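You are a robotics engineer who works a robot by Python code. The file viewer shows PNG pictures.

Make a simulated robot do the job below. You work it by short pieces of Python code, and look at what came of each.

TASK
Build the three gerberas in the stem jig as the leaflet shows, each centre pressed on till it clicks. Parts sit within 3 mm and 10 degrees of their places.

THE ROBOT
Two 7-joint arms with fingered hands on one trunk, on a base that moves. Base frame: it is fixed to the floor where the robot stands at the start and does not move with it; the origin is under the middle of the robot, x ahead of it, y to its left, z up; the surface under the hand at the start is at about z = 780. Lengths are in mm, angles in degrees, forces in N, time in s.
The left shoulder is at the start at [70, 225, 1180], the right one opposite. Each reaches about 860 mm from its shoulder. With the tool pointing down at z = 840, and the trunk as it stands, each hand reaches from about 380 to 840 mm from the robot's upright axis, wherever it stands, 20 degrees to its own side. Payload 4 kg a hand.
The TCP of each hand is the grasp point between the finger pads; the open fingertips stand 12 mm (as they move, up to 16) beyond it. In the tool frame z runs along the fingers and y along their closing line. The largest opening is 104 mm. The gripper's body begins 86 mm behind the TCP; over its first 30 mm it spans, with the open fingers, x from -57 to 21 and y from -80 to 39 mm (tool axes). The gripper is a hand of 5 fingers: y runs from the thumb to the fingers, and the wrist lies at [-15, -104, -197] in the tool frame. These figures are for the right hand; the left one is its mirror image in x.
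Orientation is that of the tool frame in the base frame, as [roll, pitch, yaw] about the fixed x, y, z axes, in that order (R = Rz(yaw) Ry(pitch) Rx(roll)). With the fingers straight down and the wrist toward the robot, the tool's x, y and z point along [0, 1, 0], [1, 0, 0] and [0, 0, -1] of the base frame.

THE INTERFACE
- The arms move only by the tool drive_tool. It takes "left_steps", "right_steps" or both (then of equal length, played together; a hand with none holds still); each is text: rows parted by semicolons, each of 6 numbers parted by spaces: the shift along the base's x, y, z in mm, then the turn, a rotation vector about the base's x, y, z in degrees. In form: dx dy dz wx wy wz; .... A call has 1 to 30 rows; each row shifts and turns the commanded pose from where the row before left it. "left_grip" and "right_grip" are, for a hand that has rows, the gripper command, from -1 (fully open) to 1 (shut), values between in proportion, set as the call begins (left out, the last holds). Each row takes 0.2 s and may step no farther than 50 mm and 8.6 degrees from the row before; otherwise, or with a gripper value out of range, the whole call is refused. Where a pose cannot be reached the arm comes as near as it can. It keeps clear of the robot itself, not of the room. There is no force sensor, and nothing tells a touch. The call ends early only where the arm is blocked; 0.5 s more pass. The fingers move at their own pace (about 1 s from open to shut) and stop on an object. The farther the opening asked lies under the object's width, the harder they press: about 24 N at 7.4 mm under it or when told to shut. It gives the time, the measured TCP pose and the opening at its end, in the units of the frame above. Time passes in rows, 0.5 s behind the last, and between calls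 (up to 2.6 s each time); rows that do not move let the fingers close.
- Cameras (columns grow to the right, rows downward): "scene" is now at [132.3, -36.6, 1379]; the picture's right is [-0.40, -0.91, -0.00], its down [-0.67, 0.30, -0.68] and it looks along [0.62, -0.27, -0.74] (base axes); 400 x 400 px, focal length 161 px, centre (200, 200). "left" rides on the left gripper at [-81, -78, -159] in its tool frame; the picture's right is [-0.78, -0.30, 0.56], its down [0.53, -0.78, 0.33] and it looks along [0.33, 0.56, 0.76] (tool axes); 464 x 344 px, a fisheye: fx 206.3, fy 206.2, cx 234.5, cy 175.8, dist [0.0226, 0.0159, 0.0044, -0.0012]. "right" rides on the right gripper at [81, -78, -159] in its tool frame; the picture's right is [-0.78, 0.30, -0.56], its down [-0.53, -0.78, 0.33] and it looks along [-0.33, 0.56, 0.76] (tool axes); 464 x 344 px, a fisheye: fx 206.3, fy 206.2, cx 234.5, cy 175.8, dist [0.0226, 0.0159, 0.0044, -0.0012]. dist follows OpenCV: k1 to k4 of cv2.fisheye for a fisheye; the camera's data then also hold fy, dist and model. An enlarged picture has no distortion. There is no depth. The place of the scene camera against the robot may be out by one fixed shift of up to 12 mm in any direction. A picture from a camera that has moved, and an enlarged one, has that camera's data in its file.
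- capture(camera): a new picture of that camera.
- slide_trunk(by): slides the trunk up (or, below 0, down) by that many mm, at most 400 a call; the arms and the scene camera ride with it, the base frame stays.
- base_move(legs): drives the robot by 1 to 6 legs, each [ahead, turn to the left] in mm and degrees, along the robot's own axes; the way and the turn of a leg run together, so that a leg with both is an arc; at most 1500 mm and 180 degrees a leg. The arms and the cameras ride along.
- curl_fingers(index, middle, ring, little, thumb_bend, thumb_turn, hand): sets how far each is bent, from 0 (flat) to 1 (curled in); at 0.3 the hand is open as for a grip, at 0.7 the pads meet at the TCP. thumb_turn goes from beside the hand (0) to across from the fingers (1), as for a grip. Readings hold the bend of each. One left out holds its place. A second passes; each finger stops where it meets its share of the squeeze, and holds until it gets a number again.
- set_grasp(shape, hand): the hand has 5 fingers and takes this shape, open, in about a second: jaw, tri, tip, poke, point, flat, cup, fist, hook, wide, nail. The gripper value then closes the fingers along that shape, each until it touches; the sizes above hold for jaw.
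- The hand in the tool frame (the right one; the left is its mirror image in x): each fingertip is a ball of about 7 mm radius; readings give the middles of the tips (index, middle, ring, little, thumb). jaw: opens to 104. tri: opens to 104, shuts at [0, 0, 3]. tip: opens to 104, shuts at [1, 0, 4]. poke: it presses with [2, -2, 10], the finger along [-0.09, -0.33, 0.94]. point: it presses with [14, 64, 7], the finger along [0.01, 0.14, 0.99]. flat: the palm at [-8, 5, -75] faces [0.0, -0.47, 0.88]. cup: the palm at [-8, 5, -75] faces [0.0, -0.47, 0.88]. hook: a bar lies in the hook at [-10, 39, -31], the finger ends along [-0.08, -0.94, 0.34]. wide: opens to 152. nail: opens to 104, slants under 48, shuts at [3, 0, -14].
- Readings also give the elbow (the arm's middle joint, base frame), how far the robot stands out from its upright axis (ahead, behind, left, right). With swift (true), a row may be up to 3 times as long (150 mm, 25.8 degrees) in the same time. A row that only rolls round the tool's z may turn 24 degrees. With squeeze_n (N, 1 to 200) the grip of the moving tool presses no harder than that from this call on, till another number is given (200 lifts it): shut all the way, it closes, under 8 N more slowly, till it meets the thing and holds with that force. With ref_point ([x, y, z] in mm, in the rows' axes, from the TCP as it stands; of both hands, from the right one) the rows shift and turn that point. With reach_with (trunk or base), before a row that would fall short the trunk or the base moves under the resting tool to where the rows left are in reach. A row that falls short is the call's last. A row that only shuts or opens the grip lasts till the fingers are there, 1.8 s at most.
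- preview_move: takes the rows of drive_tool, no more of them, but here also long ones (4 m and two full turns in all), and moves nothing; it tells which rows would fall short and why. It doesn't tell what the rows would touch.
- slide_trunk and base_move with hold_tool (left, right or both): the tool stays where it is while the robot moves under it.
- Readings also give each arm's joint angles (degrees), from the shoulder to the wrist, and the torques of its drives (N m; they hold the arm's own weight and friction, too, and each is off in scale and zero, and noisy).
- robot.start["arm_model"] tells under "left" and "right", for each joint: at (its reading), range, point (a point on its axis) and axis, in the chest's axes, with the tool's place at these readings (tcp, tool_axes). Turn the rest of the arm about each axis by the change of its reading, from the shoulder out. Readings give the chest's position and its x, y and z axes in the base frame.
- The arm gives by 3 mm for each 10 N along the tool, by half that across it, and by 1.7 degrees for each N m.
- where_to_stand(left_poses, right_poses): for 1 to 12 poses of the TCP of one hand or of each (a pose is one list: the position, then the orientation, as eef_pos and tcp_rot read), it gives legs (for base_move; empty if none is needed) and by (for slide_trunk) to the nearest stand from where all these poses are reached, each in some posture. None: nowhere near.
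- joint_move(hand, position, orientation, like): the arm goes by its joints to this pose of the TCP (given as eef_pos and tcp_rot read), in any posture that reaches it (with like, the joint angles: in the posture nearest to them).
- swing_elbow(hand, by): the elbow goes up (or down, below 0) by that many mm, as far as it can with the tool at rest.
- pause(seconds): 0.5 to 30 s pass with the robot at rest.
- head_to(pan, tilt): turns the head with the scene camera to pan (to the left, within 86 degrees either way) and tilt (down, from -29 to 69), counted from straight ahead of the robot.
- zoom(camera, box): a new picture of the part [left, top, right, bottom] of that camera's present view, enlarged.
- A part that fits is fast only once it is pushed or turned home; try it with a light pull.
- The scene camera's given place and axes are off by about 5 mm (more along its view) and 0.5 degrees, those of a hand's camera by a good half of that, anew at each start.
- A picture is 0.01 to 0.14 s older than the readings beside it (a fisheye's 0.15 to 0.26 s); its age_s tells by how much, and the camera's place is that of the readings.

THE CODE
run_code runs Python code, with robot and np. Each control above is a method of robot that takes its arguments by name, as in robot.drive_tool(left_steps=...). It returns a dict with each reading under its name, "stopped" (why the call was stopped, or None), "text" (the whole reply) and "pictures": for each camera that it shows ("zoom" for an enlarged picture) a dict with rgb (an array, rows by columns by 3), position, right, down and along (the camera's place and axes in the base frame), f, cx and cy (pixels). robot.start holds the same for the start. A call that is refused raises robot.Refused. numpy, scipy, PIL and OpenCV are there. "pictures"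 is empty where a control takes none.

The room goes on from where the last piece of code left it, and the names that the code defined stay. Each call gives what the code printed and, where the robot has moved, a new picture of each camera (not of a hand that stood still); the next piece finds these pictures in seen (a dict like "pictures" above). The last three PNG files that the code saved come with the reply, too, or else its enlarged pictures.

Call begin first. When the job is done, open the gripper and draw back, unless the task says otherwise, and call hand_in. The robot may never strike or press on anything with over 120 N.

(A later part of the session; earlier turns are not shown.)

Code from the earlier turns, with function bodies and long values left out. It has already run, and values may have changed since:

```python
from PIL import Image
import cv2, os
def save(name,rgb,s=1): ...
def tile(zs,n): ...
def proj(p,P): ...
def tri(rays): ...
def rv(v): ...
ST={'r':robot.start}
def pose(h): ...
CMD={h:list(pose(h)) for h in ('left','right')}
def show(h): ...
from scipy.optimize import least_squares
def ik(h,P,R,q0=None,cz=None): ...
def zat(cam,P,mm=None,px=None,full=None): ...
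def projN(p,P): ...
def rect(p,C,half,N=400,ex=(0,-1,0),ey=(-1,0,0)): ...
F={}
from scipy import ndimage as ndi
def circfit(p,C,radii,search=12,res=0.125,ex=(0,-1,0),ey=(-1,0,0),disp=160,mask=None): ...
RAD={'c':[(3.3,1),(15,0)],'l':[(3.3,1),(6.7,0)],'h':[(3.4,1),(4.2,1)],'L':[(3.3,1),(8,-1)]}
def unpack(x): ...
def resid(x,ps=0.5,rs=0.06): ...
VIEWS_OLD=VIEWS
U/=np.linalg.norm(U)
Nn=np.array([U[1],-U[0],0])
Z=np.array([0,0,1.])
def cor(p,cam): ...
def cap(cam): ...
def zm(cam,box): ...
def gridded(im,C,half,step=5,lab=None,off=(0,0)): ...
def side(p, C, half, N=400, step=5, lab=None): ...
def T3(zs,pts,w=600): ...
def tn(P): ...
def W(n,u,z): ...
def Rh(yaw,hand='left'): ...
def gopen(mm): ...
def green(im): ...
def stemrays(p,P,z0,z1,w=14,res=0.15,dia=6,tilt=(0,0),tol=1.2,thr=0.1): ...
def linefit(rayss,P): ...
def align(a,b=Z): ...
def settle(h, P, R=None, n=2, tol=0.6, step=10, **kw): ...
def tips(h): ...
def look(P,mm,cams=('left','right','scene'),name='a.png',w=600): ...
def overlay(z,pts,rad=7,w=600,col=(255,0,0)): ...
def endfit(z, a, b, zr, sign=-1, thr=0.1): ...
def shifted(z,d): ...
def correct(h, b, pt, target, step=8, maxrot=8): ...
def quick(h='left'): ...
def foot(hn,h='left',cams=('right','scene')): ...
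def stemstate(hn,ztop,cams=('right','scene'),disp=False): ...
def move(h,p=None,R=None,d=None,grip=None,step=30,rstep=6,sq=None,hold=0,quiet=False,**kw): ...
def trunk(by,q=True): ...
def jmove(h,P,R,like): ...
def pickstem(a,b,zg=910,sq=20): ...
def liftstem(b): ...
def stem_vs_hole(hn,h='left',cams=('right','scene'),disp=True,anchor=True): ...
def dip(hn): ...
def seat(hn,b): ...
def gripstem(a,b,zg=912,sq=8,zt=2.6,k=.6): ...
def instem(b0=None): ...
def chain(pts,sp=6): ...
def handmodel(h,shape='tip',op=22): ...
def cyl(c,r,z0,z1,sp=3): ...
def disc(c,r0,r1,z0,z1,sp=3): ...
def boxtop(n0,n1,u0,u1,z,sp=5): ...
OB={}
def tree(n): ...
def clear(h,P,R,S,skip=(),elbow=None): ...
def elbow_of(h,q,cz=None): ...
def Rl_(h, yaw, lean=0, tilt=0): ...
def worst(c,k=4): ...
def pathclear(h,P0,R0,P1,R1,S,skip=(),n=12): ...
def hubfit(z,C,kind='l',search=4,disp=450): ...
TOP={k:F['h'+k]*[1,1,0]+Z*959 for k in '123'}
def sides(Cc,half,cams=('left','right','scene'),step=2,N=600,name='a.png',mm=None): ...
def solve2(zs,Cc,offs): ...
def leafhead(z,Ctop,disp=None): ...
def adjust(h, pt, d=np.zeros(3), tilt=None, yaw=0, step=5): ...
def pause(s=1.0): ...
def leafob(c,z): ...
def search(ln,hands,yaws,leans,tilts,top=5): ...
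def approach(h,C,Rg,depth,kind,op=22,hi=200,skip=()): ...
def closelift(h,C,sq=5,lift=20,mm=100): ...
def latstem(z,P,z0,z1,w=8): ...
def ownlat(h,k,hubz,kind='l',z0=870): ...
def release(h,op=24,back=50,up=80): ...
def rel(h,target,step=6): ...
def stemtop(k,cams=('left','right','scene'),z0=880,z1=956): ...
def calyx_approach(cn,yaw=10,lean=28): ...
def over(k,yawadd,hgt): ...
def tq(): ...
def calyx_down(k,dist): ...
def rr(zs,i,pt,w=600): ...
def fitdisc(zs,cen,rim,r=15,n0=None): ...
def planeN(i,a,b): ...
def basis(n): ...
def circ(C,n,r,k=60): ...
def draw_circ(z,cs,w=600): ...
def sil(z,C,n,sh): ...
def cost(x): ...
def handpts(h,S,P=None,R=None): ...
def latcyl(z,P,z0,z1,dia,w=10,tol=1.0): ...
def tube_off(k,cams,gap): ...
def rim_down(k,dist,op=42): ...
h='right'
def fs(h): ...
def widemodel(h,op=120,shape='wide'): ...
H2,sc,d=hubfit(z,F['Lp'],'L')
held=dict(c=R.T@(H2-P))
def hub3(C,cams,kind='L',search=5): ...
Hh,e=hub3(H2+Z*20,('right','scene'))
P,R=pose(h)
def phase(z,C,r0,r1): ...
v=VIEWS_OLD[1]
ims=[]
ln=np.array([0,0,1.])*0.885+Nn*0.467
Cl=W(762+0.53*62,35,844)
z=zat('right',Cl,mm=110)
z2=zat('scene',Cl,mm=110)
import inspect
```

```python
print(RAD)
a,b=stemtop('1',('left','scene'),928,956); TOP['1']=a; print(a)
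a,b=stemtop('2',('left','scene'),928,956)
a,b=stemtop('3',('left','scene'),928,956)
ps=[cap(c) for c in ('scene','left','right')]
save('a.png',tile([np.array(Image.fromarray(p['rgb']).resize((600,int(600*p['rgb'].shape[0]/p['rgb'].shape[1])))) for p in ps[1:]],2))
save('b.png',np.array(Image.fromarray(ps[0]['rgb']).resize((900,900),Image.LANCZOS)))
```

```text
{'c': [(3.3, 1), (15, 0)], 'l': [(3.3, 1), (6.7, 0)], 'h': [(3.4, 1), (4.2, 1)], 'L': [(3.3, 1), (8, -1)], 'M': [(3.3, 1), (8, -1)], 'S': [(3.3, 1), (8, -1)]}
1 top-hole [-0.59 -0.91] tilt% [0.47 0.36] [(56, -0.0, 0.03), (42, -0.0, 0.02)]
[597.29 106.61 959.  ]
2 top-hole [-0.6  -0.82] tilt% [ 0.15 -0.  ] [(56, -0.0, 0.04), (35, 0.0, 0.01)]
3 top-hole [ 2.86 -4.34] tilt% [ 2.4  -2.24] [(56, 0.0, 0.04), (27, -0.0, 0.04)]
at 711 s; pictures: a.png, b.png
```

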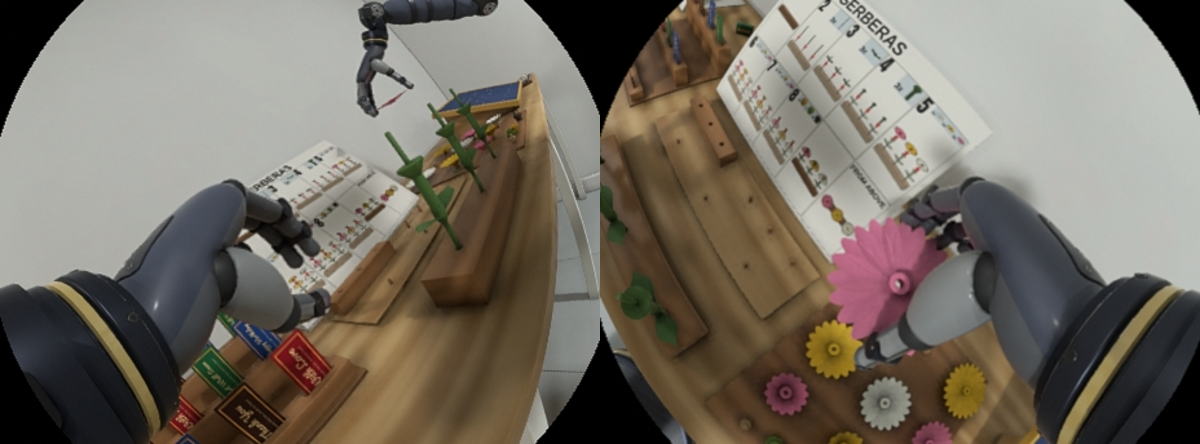

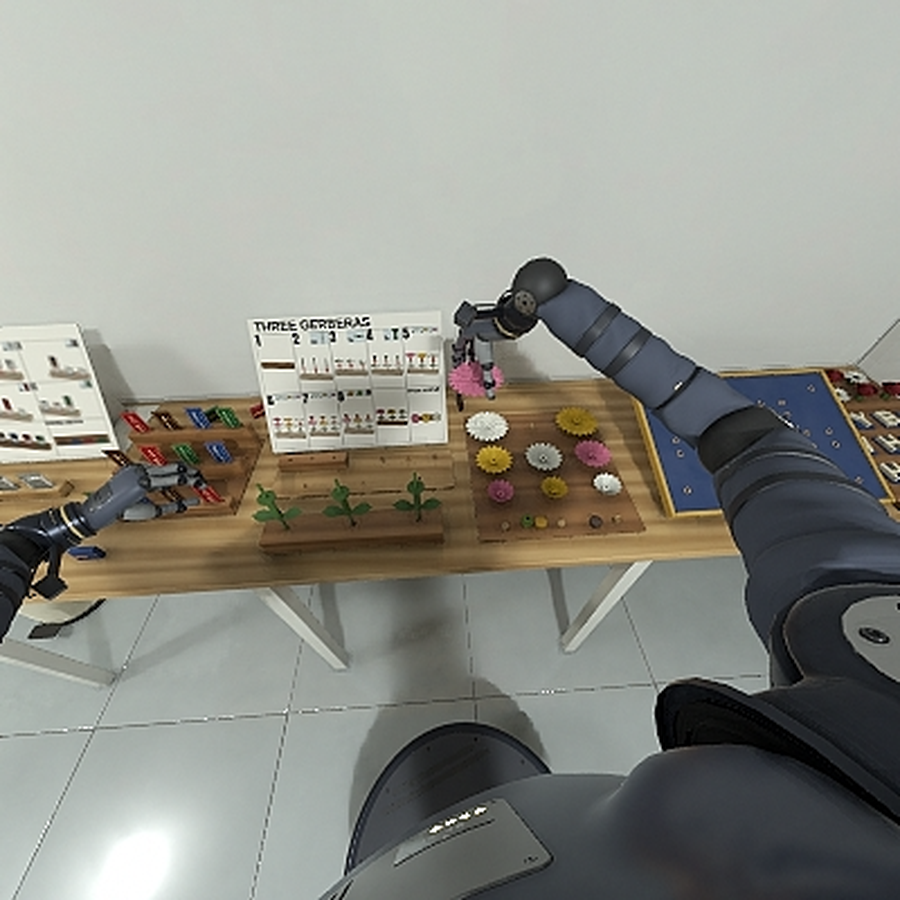

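```python
print(list(OB.keys()))
Rn=rv([0,0,16.36])@CMD[h][1]
Pn=TOP['1']+Z*40-Rn@held['c']
print(ik(h,Pn,Rn,ST['r'][h+'_joint angles']))
```

```text
['stem1', 'stem2', 'stem3', 'peg1', 'peg2', 'peg3', 'rack', 'jig', 'leaflet', 'cards', 'Lw', 'Ly', 'My', 'Mw', 'Mp', 'Sp', 'Sy', 'Sw', 'leaf1', 'leaf2', 'leaf3', 'cal1', 'cal2', 'cal3']
(array([ 82.,   6., -85.,  79.,  54., -68.,  57.]), 0.0, 29)
at 711 s; pictures: none, as the robot has not moved
```

```python
print(worst(clear(h,TOP['1']-Z*26-Rn@held['c'],Rn,widemodel(h,97),skip=('stem1',)),5))
# reference pictures of the bare stem
ref={c:zat(c,TOP['1']-Z*10,mm=90) for c in ('left','scene')}
move(h,TOP['1']*[1,1,0]+Z*1020-Rn@held['c'],Rn,step=25,rstep=3); pause(0.8)
rel(h,TOP['1']+Z*30-Rn@held['c'],step=10); show(h)
C=pose(h)[0]+pose(h)[1]@held['c']; print(tn(C-TOP['1']))
zs=look(C-Z*12,130,name='b.png')
zs=sides(TOP['1']+Z*15,30,cams=('left','scene'),step=5,N=700)
```

```text
[('cal1', 33.1), ('leaf1', 56.1), ('leaf2', 76.6), ('cal2', 80.4), ('stem2', 86.7)]
right t 714.6 pos [ 595.5  110.7 1017.1] err [-0.98 -1.75 -2.8 ] rerr [ 0.13 -0.06  0.07] open 96.5 q [ 67.   1. -60.  81.  37. -82.  44.]
right miss [-2.11  0.03  1.5 ]
right t 716.9 pos [594.5 113.2 990.4] err [-2.95 -0.89 -1.4 ] rerr [ 0.35 -0.08  0.16] open 96.5 q [ 64.   2. -62.  80.  35. -80.  44.]
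[-2.1   0.03 31.46]
left ex [-0.84 -0.54] elev -4 dist 260
scene ex [ 0.62 -0.79] elev 43 dist 656
at 717 s; pictures: scene, right, b.png, a.png
```

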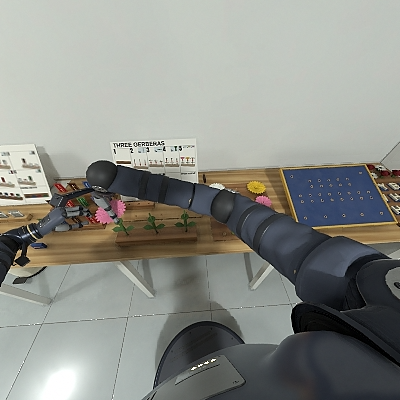

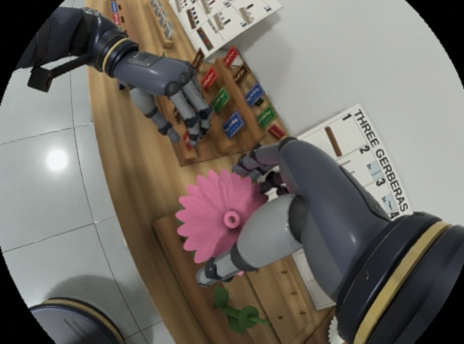

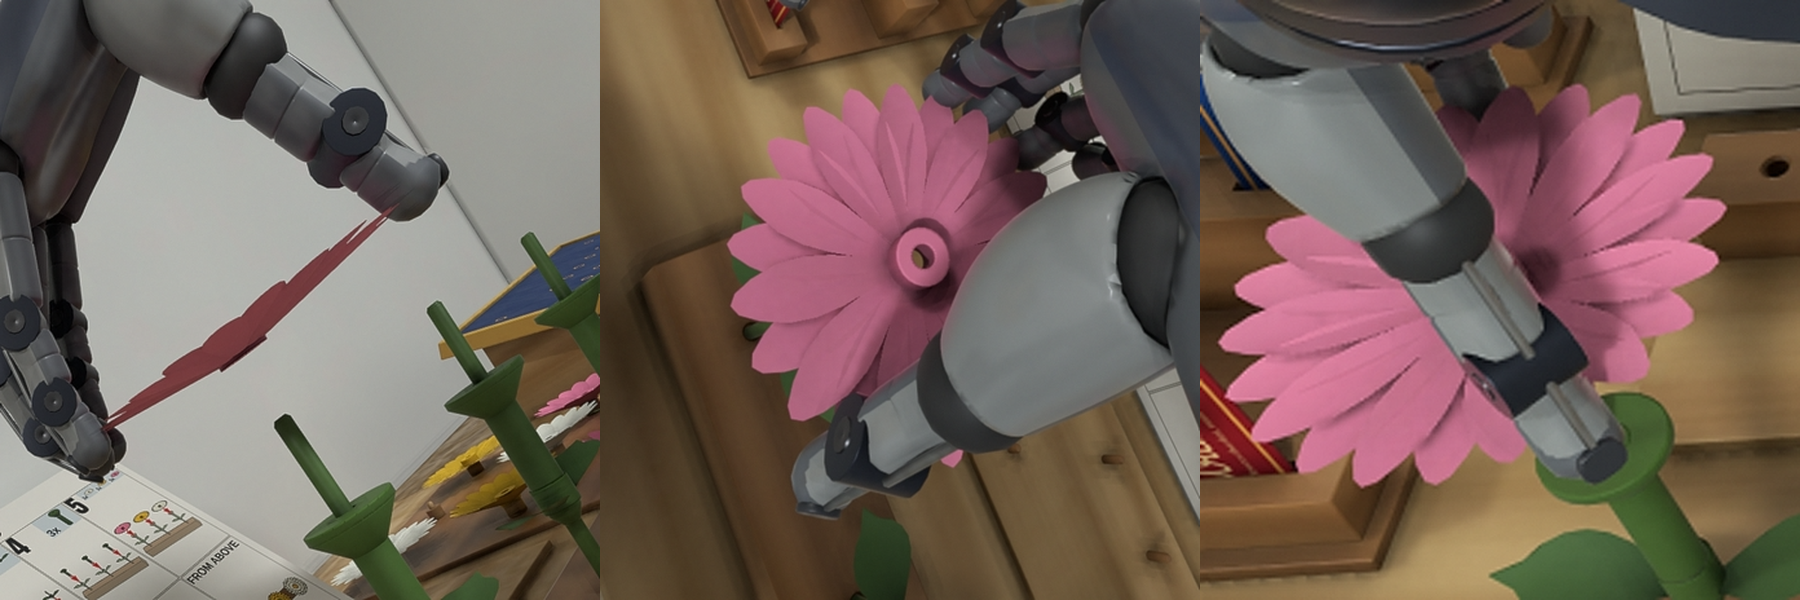

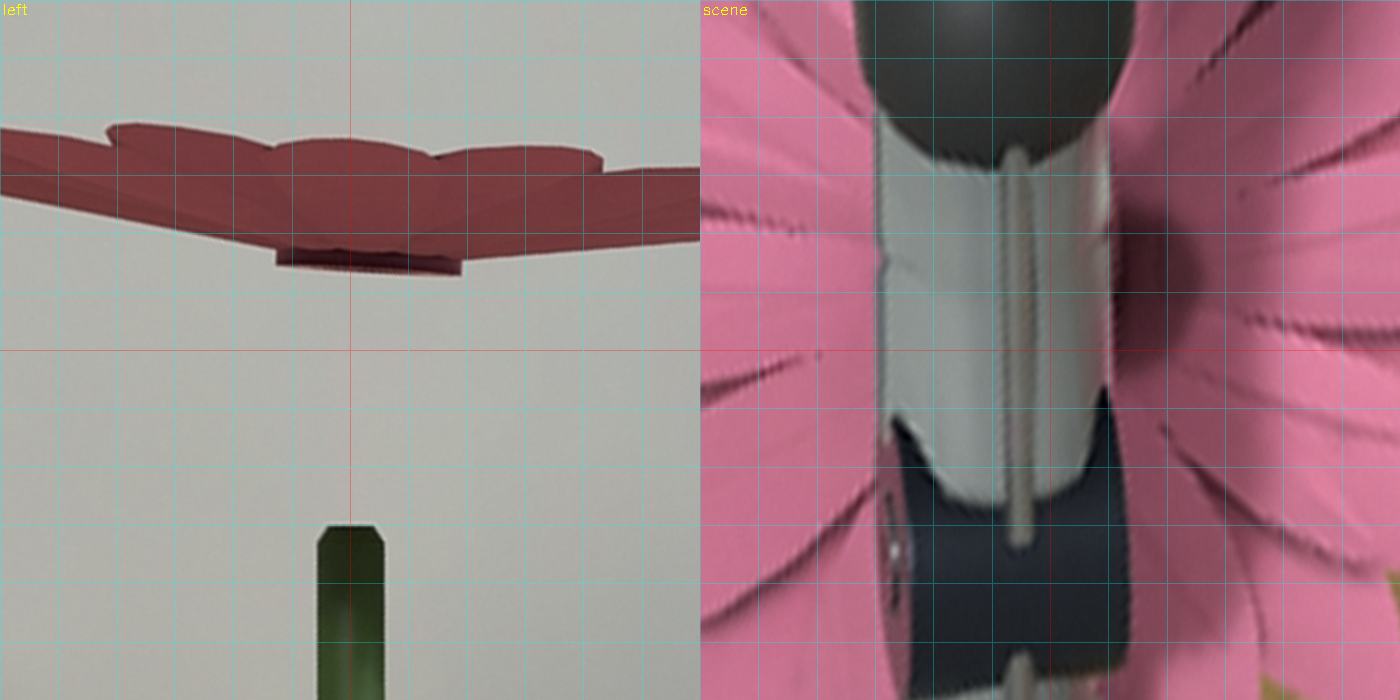

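```python
def colmask(im,col):
    im=im.astype(float); r,g,b=im[...,0],im[...,1],im[...,2]; s=r+g+b+1
    if col=='p': return ((r-g)/s>0.1)&((b-g)/s>0.0)
    if col=='y': return ((r-b)/s>0.36)&((g-b)/s>0.25)
    if col=='w': return (s>380)&(np.abs(r-b)/s<0.05)
RR={'L':(52,-2.5,22),'M':(41,2.5,18),'S':(28,6.5,14)}
def rimrays(z,C,kind,col,w=4,res=0.2,thr=None):
    Rr,dz,npet=RR[kind]; Cc=C+Z*dz
    th=np.radians(np.arange(0,360,0.5)); rs=np.arange(Rr-8,Rr+w+2,res)
    PP=Cc+rs[None,:,None]*np.stack([np.cos(th),np.sin(th),0*th],1)[:,None,:]
    u,v=projN(z,PP); im=cv2.remap(z['rgb'],(u-.5).astype(np.float32),(v-.5).astype(np.float32),cv2.INTER_LINEAR)
    m=colmask(cv2.GaussianBlur(im,(0,0),0.8),col)
    rr=np.array([rs[np.argmin(a)] if a[0] and not a.all() else np.nan for a in m])
    r0=np.nan_to_num(rr); k=int(720/npet/2.5); out=[]
    sm=ndi.gaussian_filter1d(r0,1.2,mode='wrap')
    for i in range(720):
        win=sm[np.arange(i-k,i+k+1)%720]
        if sm[i]==win.max() and abs(sm[i]-Rr)<w and min(win[0],win[-1])>Rr-8.5 and sm[i]-max(win[0],win[-1])>0.8:
            Q=Cc+rr[i]*np.array([np.cos(th[i]),np.sin(th[i]),0]); out.append(Q)
    return np.array(out)
def circ2(Q,Rr=None):
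    f=lambda x:np.linalg.norm(Q[:,:2]-x[:2],axis=1)-(x[2] if Rr is None else Rr)
    s=least_squares(f,np.r_[Q[:,:2].mean(0),50],loss='soft_l1',f_scale=0.3); return s.x,np.round(s.fun,1)
C=pose(h)[0]+pose(h)[1]@held['c']
zz={c:zat(c,C,mm=135) for c in ('scene','right')}; ims=[]
QQ={}
for c,z in zz.items():
    Q=rimrays(z,C,'L','p'); QQ[c]=Q; x,e=circ2(Q); print(c,len(Q),tn(np.r_[x[:2],0]-TOP['1'])[:2],x[2],e)
    im=z['rgb'].copy()
    for q in Q: cv2.circle(im,tuple(int(t) for t in proj(z,q)),3,(0,255,0),-1)
    ims.append(np.array(Image.fromarray(im).resize((700,700))))
save('a.png',tile(ims,2)); print(tn(C-TOP['1']))
```

```text
Traceback (most recent call last):
  File "code117", line 25, in <module>
    C=pose(h)[0]+pose(h)[1]@held['c']
      ~~~~^^^
  File "code6", line 12, in pose
    def pose(h): return np.array(ST['r'][h+'_eef_pos'],float),RR(ST['r'][h+'_tcp_rot'])
                                                              ~~^^^^^^^^^^^^^^^^^^^^^^^
TypeError: 'dict' object is not callable
at 717 s; pictures: none, as the robot has not moved
```

```python
from scipy.spatial.transform import Rotation as _Rot
RING=RR
def RR(e): return _Rot.from_euler('xyz',e,degrees=True).as_matrix()
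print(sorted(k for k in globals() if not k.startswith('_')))
def rimrays(z,C,kind,col,w=4,res=0.2,thr=None):
    Rr,dz,npet=RING[kind]; Cc=C+Z*dz
    th=np.radians(np.arange(0,360,0.5)); rs=np.arange(Rr-8,Rr+w+2,res)
    PP=Cc+rs[None,:,None]*np.stack([np.cos(th),np.sin(th),0*th],1)[:,None,:]
    u,v=projN(z,PP); im=cv2.remap(z['rgb'],(u-.5).astype(np.float32),(v-.5).astype(np.float32),cv2.INTER_LINEAR)
    m=colmask(cv2.GaussianBlur(im,(0,0),0.8),col)
    rr=np.array([rs[np.argmin(a)] if a[0] and not a.all() else np.nan for a in m])
    r0=np.nan_to_num(rr); k=int(720/npet/2.5); out=[]
    sm=ndi.gaussian_filter1d(r0,1.2,mode='wrap')
    for i in range(720):
        win=sm[np.arange(i-k,i+k+1)%720]
        if sm[i]==win.max() and abs(sm[i]-Rr)<w and min(win[0],win[-1])>Rr-8.5 and sm[i]-max(win[0],win[-1])>0.8:
            Q=Cc+rr[i]*np.array([np.cos(th[i]),np.sin(th[i]),0]); out.append(Q)
    return np.array(out)
show(h)
C=pose(h)[0]+pose(h)[1]@held['c']
zz={c:zat(c,C,mm=135) for c in ('scene','right')}; ims=[]
QQ={}
for c,z in zz.items():
    Q=rimrays(z,C,'L','p'); QQ[c]=Q; x,e=circ2(Q); print(c,len(Q),tn(np.r_[x[:2],0]-TOP['1'])[:2],x[2],e)
    im=z['rgb'].copy()
    for q in Q: cv2.circle(im,tuple(int(t) for t in proj(z,q)),3,(0,255,0),-1)
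    ims.append(np.array(Image.fromarray(im).resize((700,700))))
save('a.png',tile(ims,2)); print(tn(C-TOP['1']))
```

```text
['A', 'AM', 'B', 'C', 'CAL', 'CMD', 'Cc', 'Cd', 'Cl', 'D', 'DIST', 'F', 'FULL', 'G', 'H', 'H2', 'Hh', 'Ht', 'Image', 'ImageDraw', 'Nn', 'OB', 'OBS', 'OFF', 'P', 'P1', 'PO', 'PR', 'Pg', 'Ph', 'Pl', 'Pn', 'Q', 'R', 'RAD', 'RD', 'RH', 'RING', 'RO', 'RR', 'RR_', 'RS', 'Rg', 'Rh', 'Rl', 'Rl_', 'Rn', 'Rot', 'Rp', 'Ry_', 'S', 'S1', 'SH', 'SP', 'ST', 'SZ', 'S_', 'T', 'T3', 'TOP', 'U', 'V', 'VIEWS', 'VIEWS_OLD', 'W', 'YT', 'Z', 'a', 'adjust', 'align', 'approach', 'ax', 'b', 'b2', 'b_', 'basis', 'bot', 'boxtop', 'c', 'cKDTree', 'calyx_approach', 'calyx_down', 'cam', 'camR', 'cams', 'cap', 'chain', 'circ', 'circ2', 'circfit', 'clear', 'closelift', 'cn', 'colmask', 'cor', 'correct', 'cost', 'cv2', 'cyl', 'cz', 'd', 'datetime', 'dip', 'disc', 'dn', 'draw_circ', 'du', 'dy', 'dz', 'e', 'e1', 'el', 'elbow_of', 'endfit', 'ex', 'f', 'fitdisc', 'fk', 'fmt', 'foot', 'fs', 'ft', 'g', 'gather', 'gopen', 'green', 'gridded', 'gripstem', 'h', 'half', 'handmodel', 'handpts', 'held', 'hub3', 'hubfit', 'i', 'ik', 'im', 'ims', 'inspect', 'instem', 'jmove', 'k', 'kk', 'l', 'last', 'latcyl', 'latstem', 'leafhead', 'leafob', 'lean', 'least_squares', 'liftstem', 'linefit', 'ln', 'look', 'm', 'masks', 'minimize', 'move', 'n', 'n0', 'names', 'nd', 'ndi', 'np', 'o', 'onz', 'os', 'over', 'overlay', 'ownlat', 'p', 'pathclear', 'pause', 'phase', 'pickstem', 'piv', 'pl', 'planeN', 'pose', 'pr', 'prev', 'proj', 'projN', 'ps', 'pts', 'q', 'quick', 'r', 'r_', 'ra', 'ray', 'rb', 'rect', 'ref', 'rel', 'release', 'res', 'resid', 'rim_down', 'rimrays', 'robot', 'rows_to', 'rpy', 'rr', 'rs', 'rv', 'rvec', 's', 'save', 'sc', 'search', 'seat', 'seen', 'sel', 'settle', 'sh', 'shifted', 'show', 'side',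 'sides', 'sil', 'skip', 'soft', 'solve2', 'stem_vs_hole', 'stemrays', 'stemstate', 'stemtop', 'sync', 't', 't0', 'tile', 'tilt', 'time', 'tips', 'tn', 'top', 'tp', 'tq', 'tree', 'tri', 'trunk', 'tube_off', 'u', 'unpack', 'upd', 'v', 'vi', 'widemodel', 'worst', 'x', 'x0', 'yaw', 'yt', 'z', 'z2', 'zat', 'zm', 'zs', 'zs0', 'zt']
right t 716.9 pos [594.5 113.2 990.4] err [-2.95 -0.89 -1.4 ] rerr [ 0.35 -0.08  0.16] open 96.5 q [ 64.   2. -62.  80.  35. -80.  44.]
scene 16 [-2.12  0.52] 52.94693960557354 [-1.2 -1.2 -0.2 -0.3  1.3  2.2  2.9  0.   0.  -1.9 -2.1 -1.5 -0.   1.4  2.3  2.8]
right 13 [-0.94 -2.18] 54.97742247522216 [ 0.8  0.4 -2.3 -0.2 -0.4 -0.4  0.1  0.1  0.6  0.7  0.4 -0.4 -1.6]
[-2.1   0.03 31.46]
at 717 s; pictures: a.png
```

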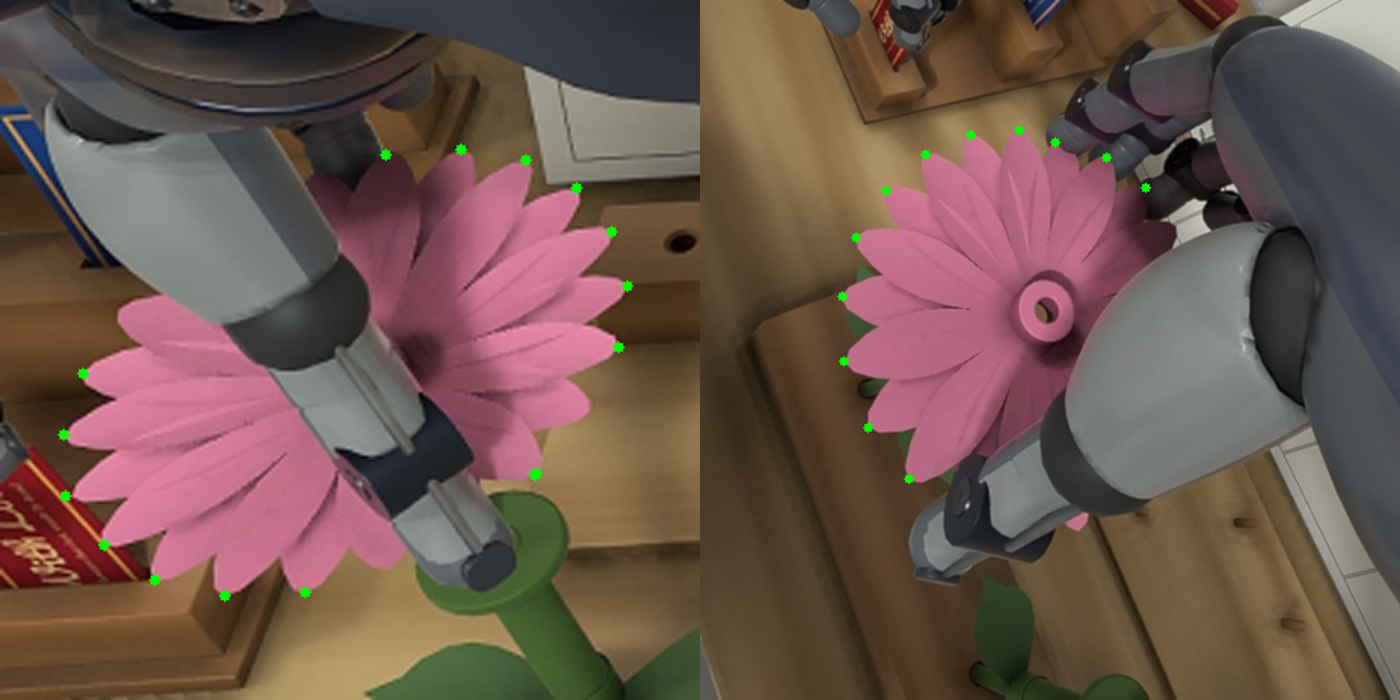

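```python
def ringfit(zz,C,kind,col,Rfree=True,w=4,prior=0.3,zfix=None):
    Rr,dz,npet=RING[kind]; rays=[]
    for c,z in zz.items():
        for q in rimrays(z,C,kind,col,w=w):
            d=q-z['position']; rays.append((z['position'],d/np.linalg.norm(d)))
    O=np.array([r[0] for r in rays]); Dd=np.array([r[1] for r in rays])
    def f(x):
        nn=np.r_[x[3:5]/100,1]; nn/=np.linalg.norm(nn); cc=C+x[:3]+nn*dz
        t=((cc-O)@nn)/(Dd@nn); Q=O+Dd*t[:,None]
        return np.r_[np.linalg.norm(Q-cc,axis=1)-(Rr+x[5]),x[5]*0.5,x[:2]*0.02,(x[2]*prior if zfix is None else (C[2]+x[2]-zfix)*3),x[3:5]*0.02]
    s=least_squares(f,np.zeros(6),loss='soft_l1',f_scale=0.3); x=s.x
    print('ringfit n',len(rays),'d',tn(x[:3]),'tilt%',tn(np.r_[x[3:5],0])[:2],'dR %.2f rms %.2f'%(x[5],np.sqrt(np.mean(s.fun[:len(rays)]**2))))
    return C+x[:3],np.r_[x[3:5]/100,0]
Hc,tl=ringfit(zz,C,'L','p'); print(tn(Hc-TOP['1']))
Hc,tl=ringfit({'scene':zz['scene']},C,'L','p',zfix=959+32); print(tn(Hc-TOP['1']))
z=zat('right',C,mm=50); H,sc,d=hubfit(z,C,'L',4); print(tn(H-C),sc); save('a.png',d)
```

```text
ringfit n 29 d [-0.94  0.7   0.54] tilt% [-8.16  2.17] dR 0.03 rms 0.46
[-3.04  0.73 32.  ]
ringfit n 16 d [-1.07  0.74  0.54] tilt% [-7.4   2.66] dR 0.23 rms 0.24
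[-3.17  0.77 32.  ]
[-1.16  0.69  0.  ] 0.26043790578842163
at 717 s; pictures: a.png
```

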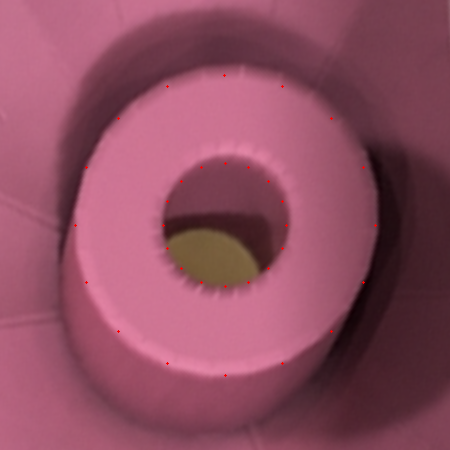

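```python
Hc,tl=ringfit(zz,C,'L','p')
adjust(h,Hc,d=TOP['1']+Z*15-Hc,tilt=tl); show(h)
P,R=pose(h); held['c']=R.T@(TOP['1']+Z*15-P)
def ringmeas(k,kind,col,cams=('scene','right'),C=None):
    if C is None: C=pose(h)[0]+pose(h)[1]@held['c']
    zz={c:zat(c,C,mm=RING[kind][0]*2.6) for c in cams}
    Hc,tl=ringfit(zz,C,kind,col); print('hub top - stem top',tn(Hc-TOP[k]),'bottom',tn(Hc-10*tl-TOP[k])[:2])
    P,R=pose(h); held['c']=R.T@(Hc-P); return Hc,tl,zz
Hc,tl,zz=ringmeas('1','L','p'); print(held,fs(h))
zs=sides(TOP['1']+Z*3,15,cams=('left',),step=2,N=700)
zs=look(Hc-Z*5,130,name='b.png')
```

```text
ringfit n 29 d [-0.94  0.7   0.54] tilt% [-8.16  2.17] dR 0.03 rms 0.46
right t 718.9 pos [597.2 110.7 973.8] err [-2.82 -1.68 -1.25] rerr [ 0.14 -0.37  0.2 ] open 96.5 q [ 63.   2. -60.  77.  38. -77.  42.]
ringfit n 11 d [ 3.61  1.41 -1.72] tilt% [ 1.11 -0.9 ] dR 0.07 rms 0.48
hub top - stem top [ 3.61  1.41 13.28] bottom [3.5 1.5]
wide [0.36, 0.34, 0.39, 0.41, 0.31, 0.98] [  6.   51.8   3.5 -10.6  53.7   4.6 -28.   47.7   0.5 -43.1  46.9 -14.8  -0.8 -57.1   2.8] 96.5
{'c': array([-5.33,  2.28,  0.7 ])} None
left ex [-0.84 -0.54] elev -1 dist 259
at 719 s; pictures: scene, right, a.png, b.png
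```

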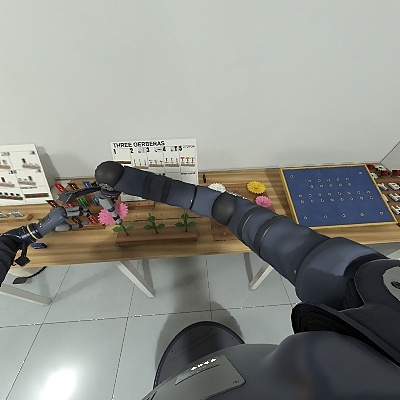

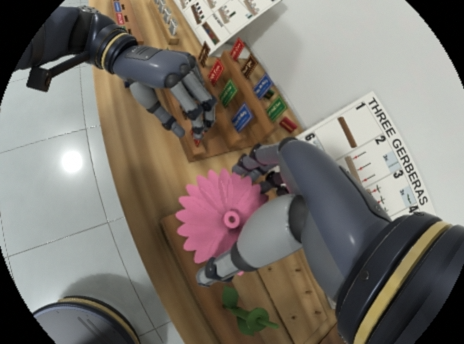

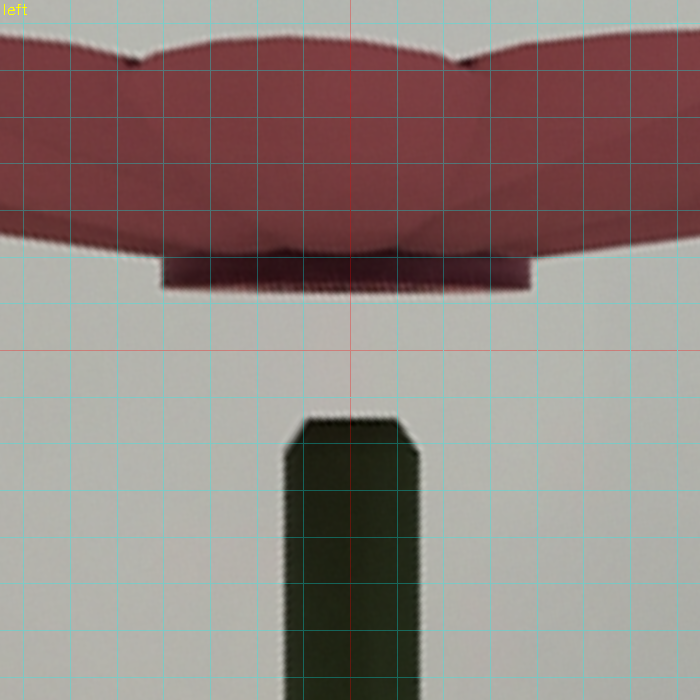

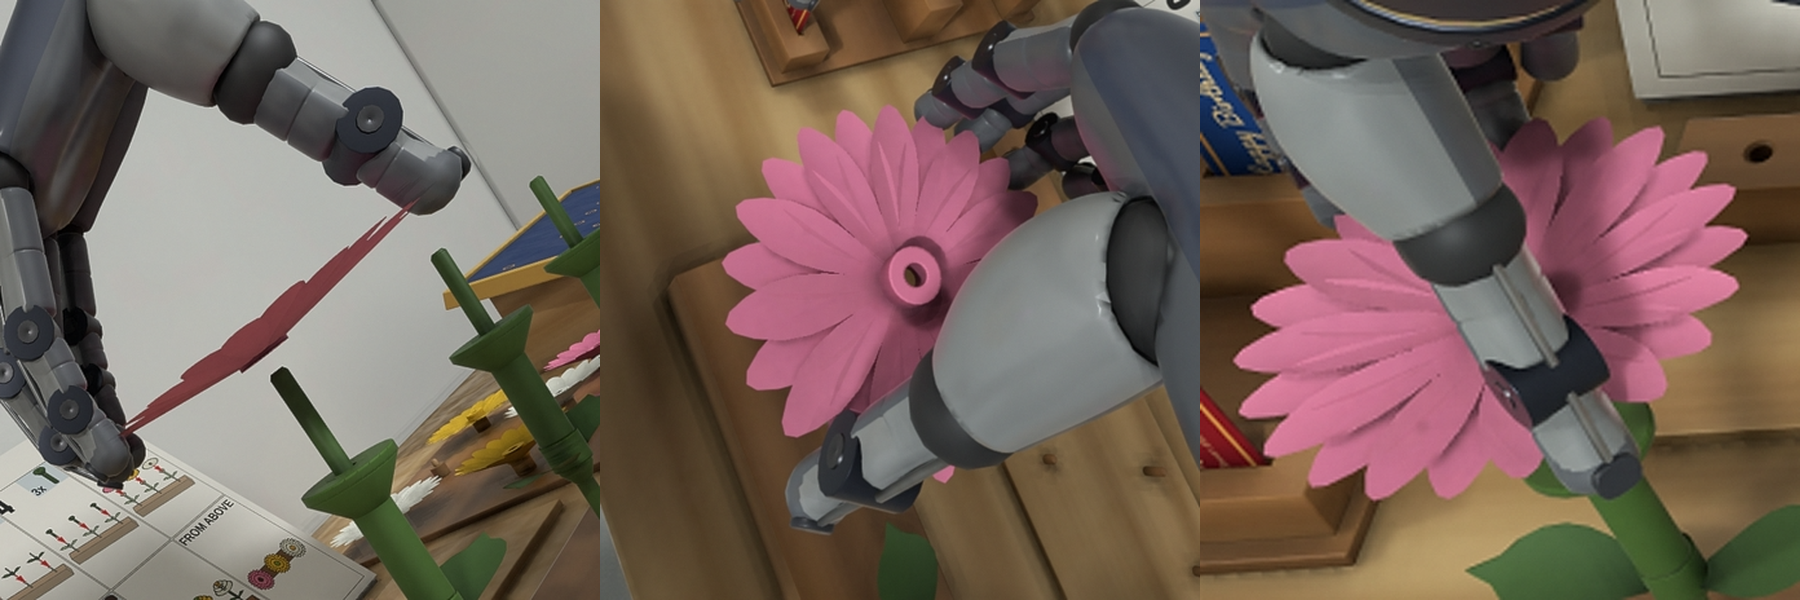

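```python
def showrim(zz,C,kind,col):
    ims=[]
    for c,z in zz.items():
        im=z['rgb'].copy(); m=colmask(cv2.GaussianBlur(im,(0,0),0.8),col); im[m]=(im[m]*0.6).astype(np.uint8)
        for q in rimrays(z,C,kind,col): cv2.circle(im,tuple(int(t) for t in proj(z,q)),3,(0,255,0),-1)
        ims.append(np.array(Image.fromarray(im).resize((700,700))))
    save('a.png',tile(ims,len(ims)))
C=TOP['1']+Z*15.5
showrim(zz,C,'L','p')
ringfit(zz,C,'L','p',zfix=974.5)
```

```text
ringfit n 12 d [ 0.18  0.26 -0.02] tilt% [-1.57  1.34] dR 0.64 rms 0.72
at 719 s; pictures: a.png
```

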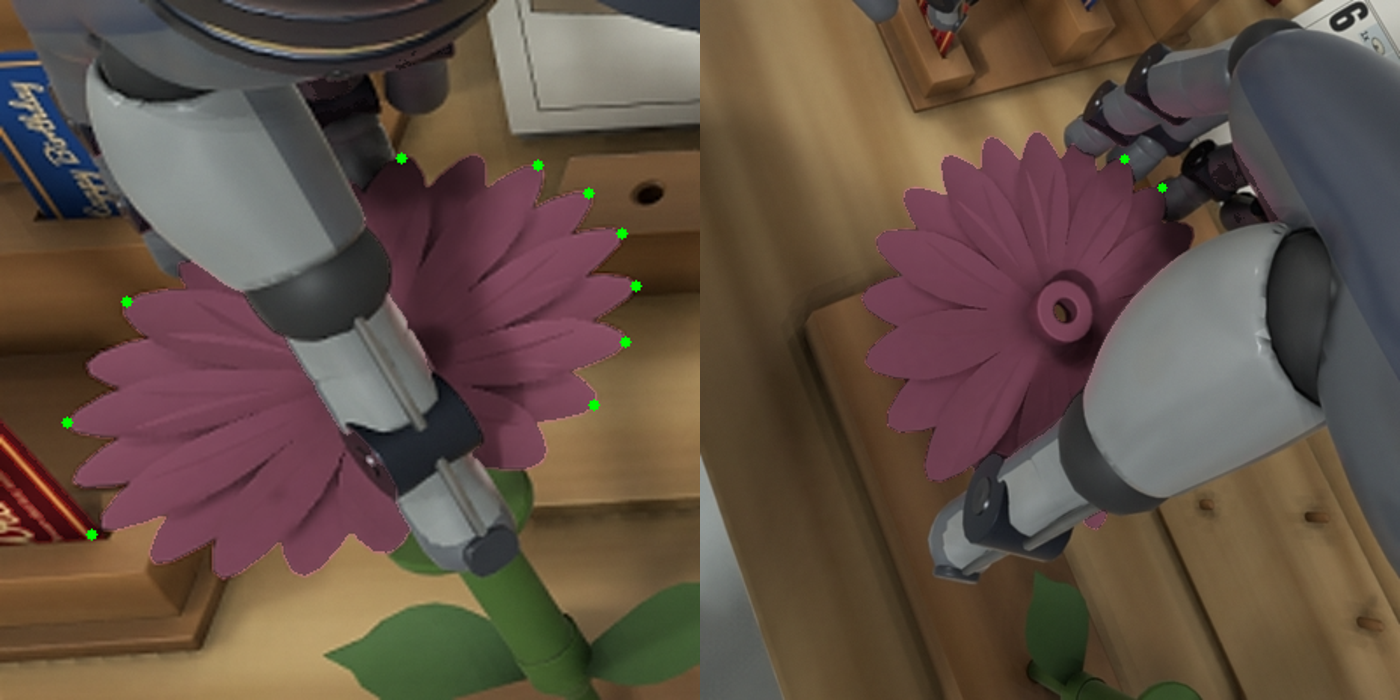

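```python
def rimrays(z,C,kind,col,w=4,res=0.2,thr=None):
    Rr,dz,npet=RING[kind]; Cc=C+Z*dz
    th=np.radians(np.arange(0,360,0.5)); rs=np.arange(Rr-14,Rr+w+2,res)
    PP=Cc+rs[None,:,None]*np.stack([np.cos(th),np.sin(th),0*th],1)[:,None,:]
    u,v=projN(z,PP); im=cv2.remap(z['rgb'],(u-.5).astype(np.float32),(v-.5).astype(np.float32),cv2.INTER_LINEAR)
    m=colmask(cv2.GaussianBlur(im,(0,0),0.8),col)
    m=ndi.binary_closing(np.pad(m,((0,0),(4,4)),mode='edge'),np.ones((1,5)))[:,4:-4]
    rr=np.array([rs[np.argmin(a)] if a[0] and not a.all() else np.nan for a in m])
    r0=np.nan_to_num(rr); k=int(720/npet/3.5); out=[]
    sm=ndi.gaussian_filter1d(r0,1.0,mode='wrap')
    for i in range(720):
        win=sm[np.arange(i-k,i+k+1)%720]
        if sm[i]==win.max() and abs(sm[i]-Rr)<w and min(win[0],win[-1])>Rr-13 and sm[i]-max(win[0],win[-1])>0.6:
            Q=Cc+rr[i]*np.array([np.cos(th[i]),np.sin(th[i]),0]); out.append(Q)
    return np.array(out)
showrim(zz,C,'L','p')
Hc,tl=ringfit(zz,C,'L','p'); print(tn(Hc-TOP['1']))
Hc,tl=ringfit(zz,C,'L','p',zfix=974.5); print(tn(Hc-TOP['1']))
```

```text
ringfit n 31 d [ 1.64 -0.39 -0.41] tilt% [-3.9  -2.19] dR -0.87 rms 0.97
[ 1.64 -0.39 15.09]
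ringfit n 31 d [ 1.48 -0.53 -0.02] tilt% [-3.75 -2.22] dR -0.91 rms 0.98
[ 1.48 -0.53 15.48]
at 719 s; pictures: a.png
```

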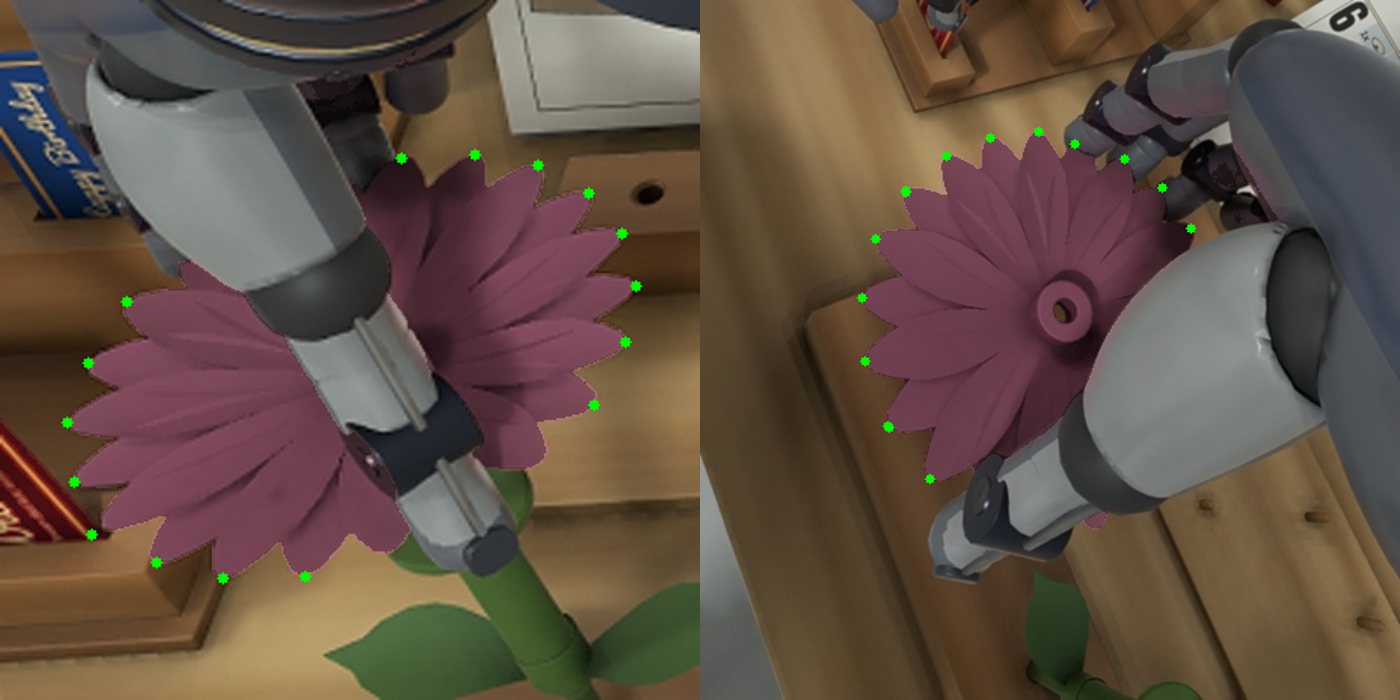

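```python
for c in zz:
    Hc,tl=ringfit({c:zz[c]},C,'L','p',zfix=974.5); print(c,tn(Hc-TOP['1']))
print(latstem(ref['scene'],TOP['1'],930,957))
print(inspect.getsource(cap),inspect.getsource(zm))
print(ref['scene']['position'],zz['scene']['position'],ref['scene']['along'],zz['scene']['along'])
```

```text
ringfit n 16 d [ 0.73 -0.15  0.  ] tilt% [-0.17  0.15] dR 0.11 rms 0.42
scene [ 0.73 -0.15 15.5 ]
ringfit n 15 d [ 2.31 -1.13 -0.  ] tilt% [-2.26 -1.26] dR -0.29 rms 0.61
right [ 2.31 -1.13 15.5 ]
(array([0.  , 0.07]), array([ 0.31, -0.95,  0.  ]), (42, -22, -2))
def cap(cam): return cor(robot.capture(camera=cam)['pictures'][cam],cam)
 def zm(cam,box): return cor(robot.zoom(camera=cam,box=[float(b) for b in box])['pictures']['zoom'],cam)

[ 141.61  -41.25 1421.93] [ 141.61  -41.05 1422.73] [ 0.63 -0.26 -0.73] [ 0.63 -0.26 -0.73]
at 719 s; pictures: none, as the robot has not moved
```

```python
tq(); P,R=pose(h); held['c']=R.T@(TOP['1']+Z*15.5+0.5*Nn-0.2*U-P)
move(h,d=-Z*12-0.5*Nn+0.2*U,step=2,quiet=True); pause(0.6); tq(); fs(h)
zs=look(TOP['1'],130,name='b.png')
zs=sides(TOP['1'],20,cams=('left',),step=2,N=700)
```

```text
[15.   -2.45  4.21  6.25 -0.23  0.76  0.04] [522.59 309.52 973.8 ]
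[15.12 -2.63  3.87  6.54 -0.24  0.76  0.04] [522.9 310.7 961.5]
wide [0.36, 0.34, 0.39, 0.41, 0.32, 0.97] [  6.7  52.    3.1 -10.6  53.7   4.6 -28.   47.7   0.5 -43.1  46.9 -14.8   0.9 -57.9   2.8] 93.6
left ex [-0.84 -0.54] elev -0 dist 259
at 721 s; pictures: scene, right, b.png, a.png
```

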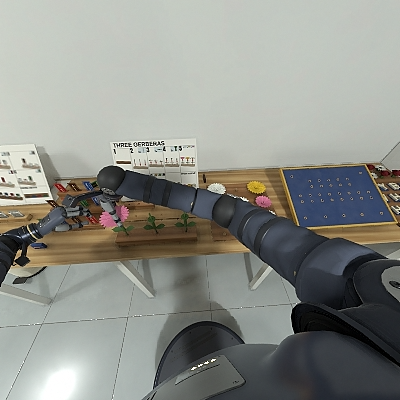

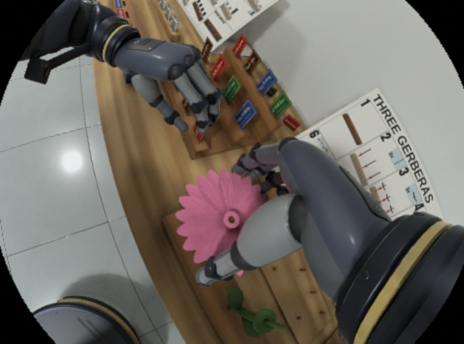

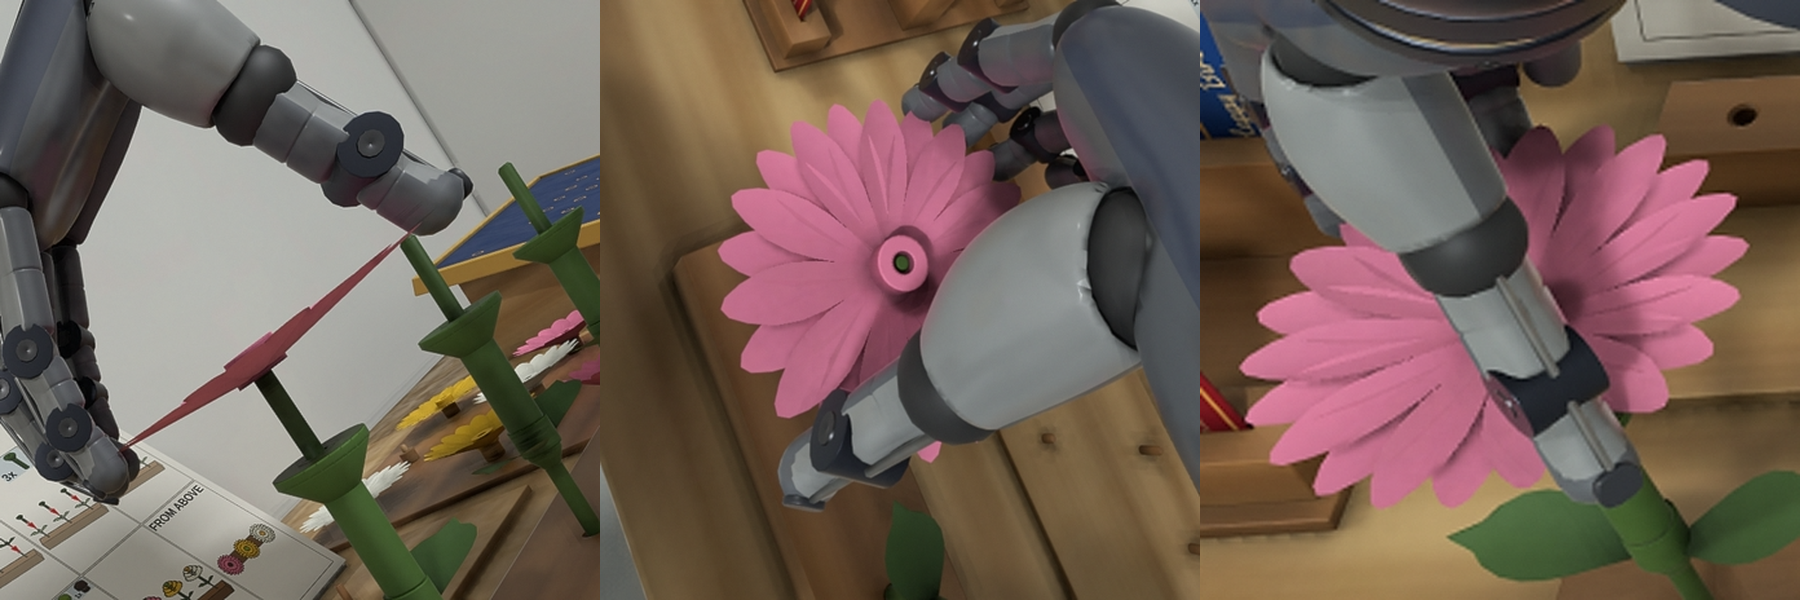

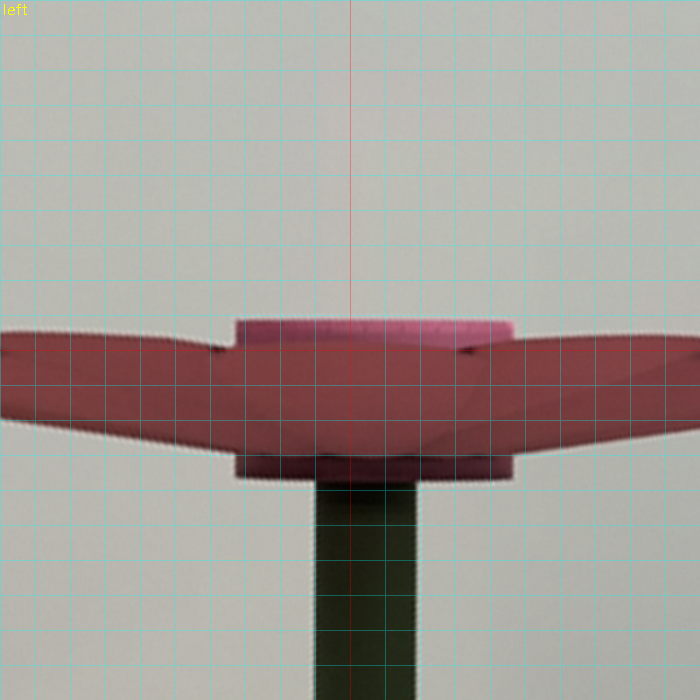

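```python
move(h,d=-Z*27+0.8*Nn+0.5*U,step=4,quiet=True); pause(0.6); tq(); fs(h)
zs=sides(TOP['1']-Z*20,25,cams=('left','right'),step=2,N=700)
a,b=stemtop('1',('left','right'),938,956)
```

```text
[15.23 -2.98  4.15  6.79 -0.25  0.73  0.05] [521.93 309.28 934.  ]
wide [0.36, 0.35, 0.39, 0.41, 0.34, 0.98] [  5.9  51.9   4.6 -10.7  52.8   3.3 -28.   47.7   0.5 -43.1  46.9 -14.8  -0.3 -58.9   1.7] 90.4
left ex [-0.84 -0.54] elev 4 dist 260
right ex [ 0.01 -1.  ] elev 62 dist 187
1 top-hole [-1.02 -1.65] tilt% [ 0.   -0.63] [(35, -0.0, 0.02), (36, -0.0, 0.02)]
at 724 s; pictures: scene, right, a.png
```

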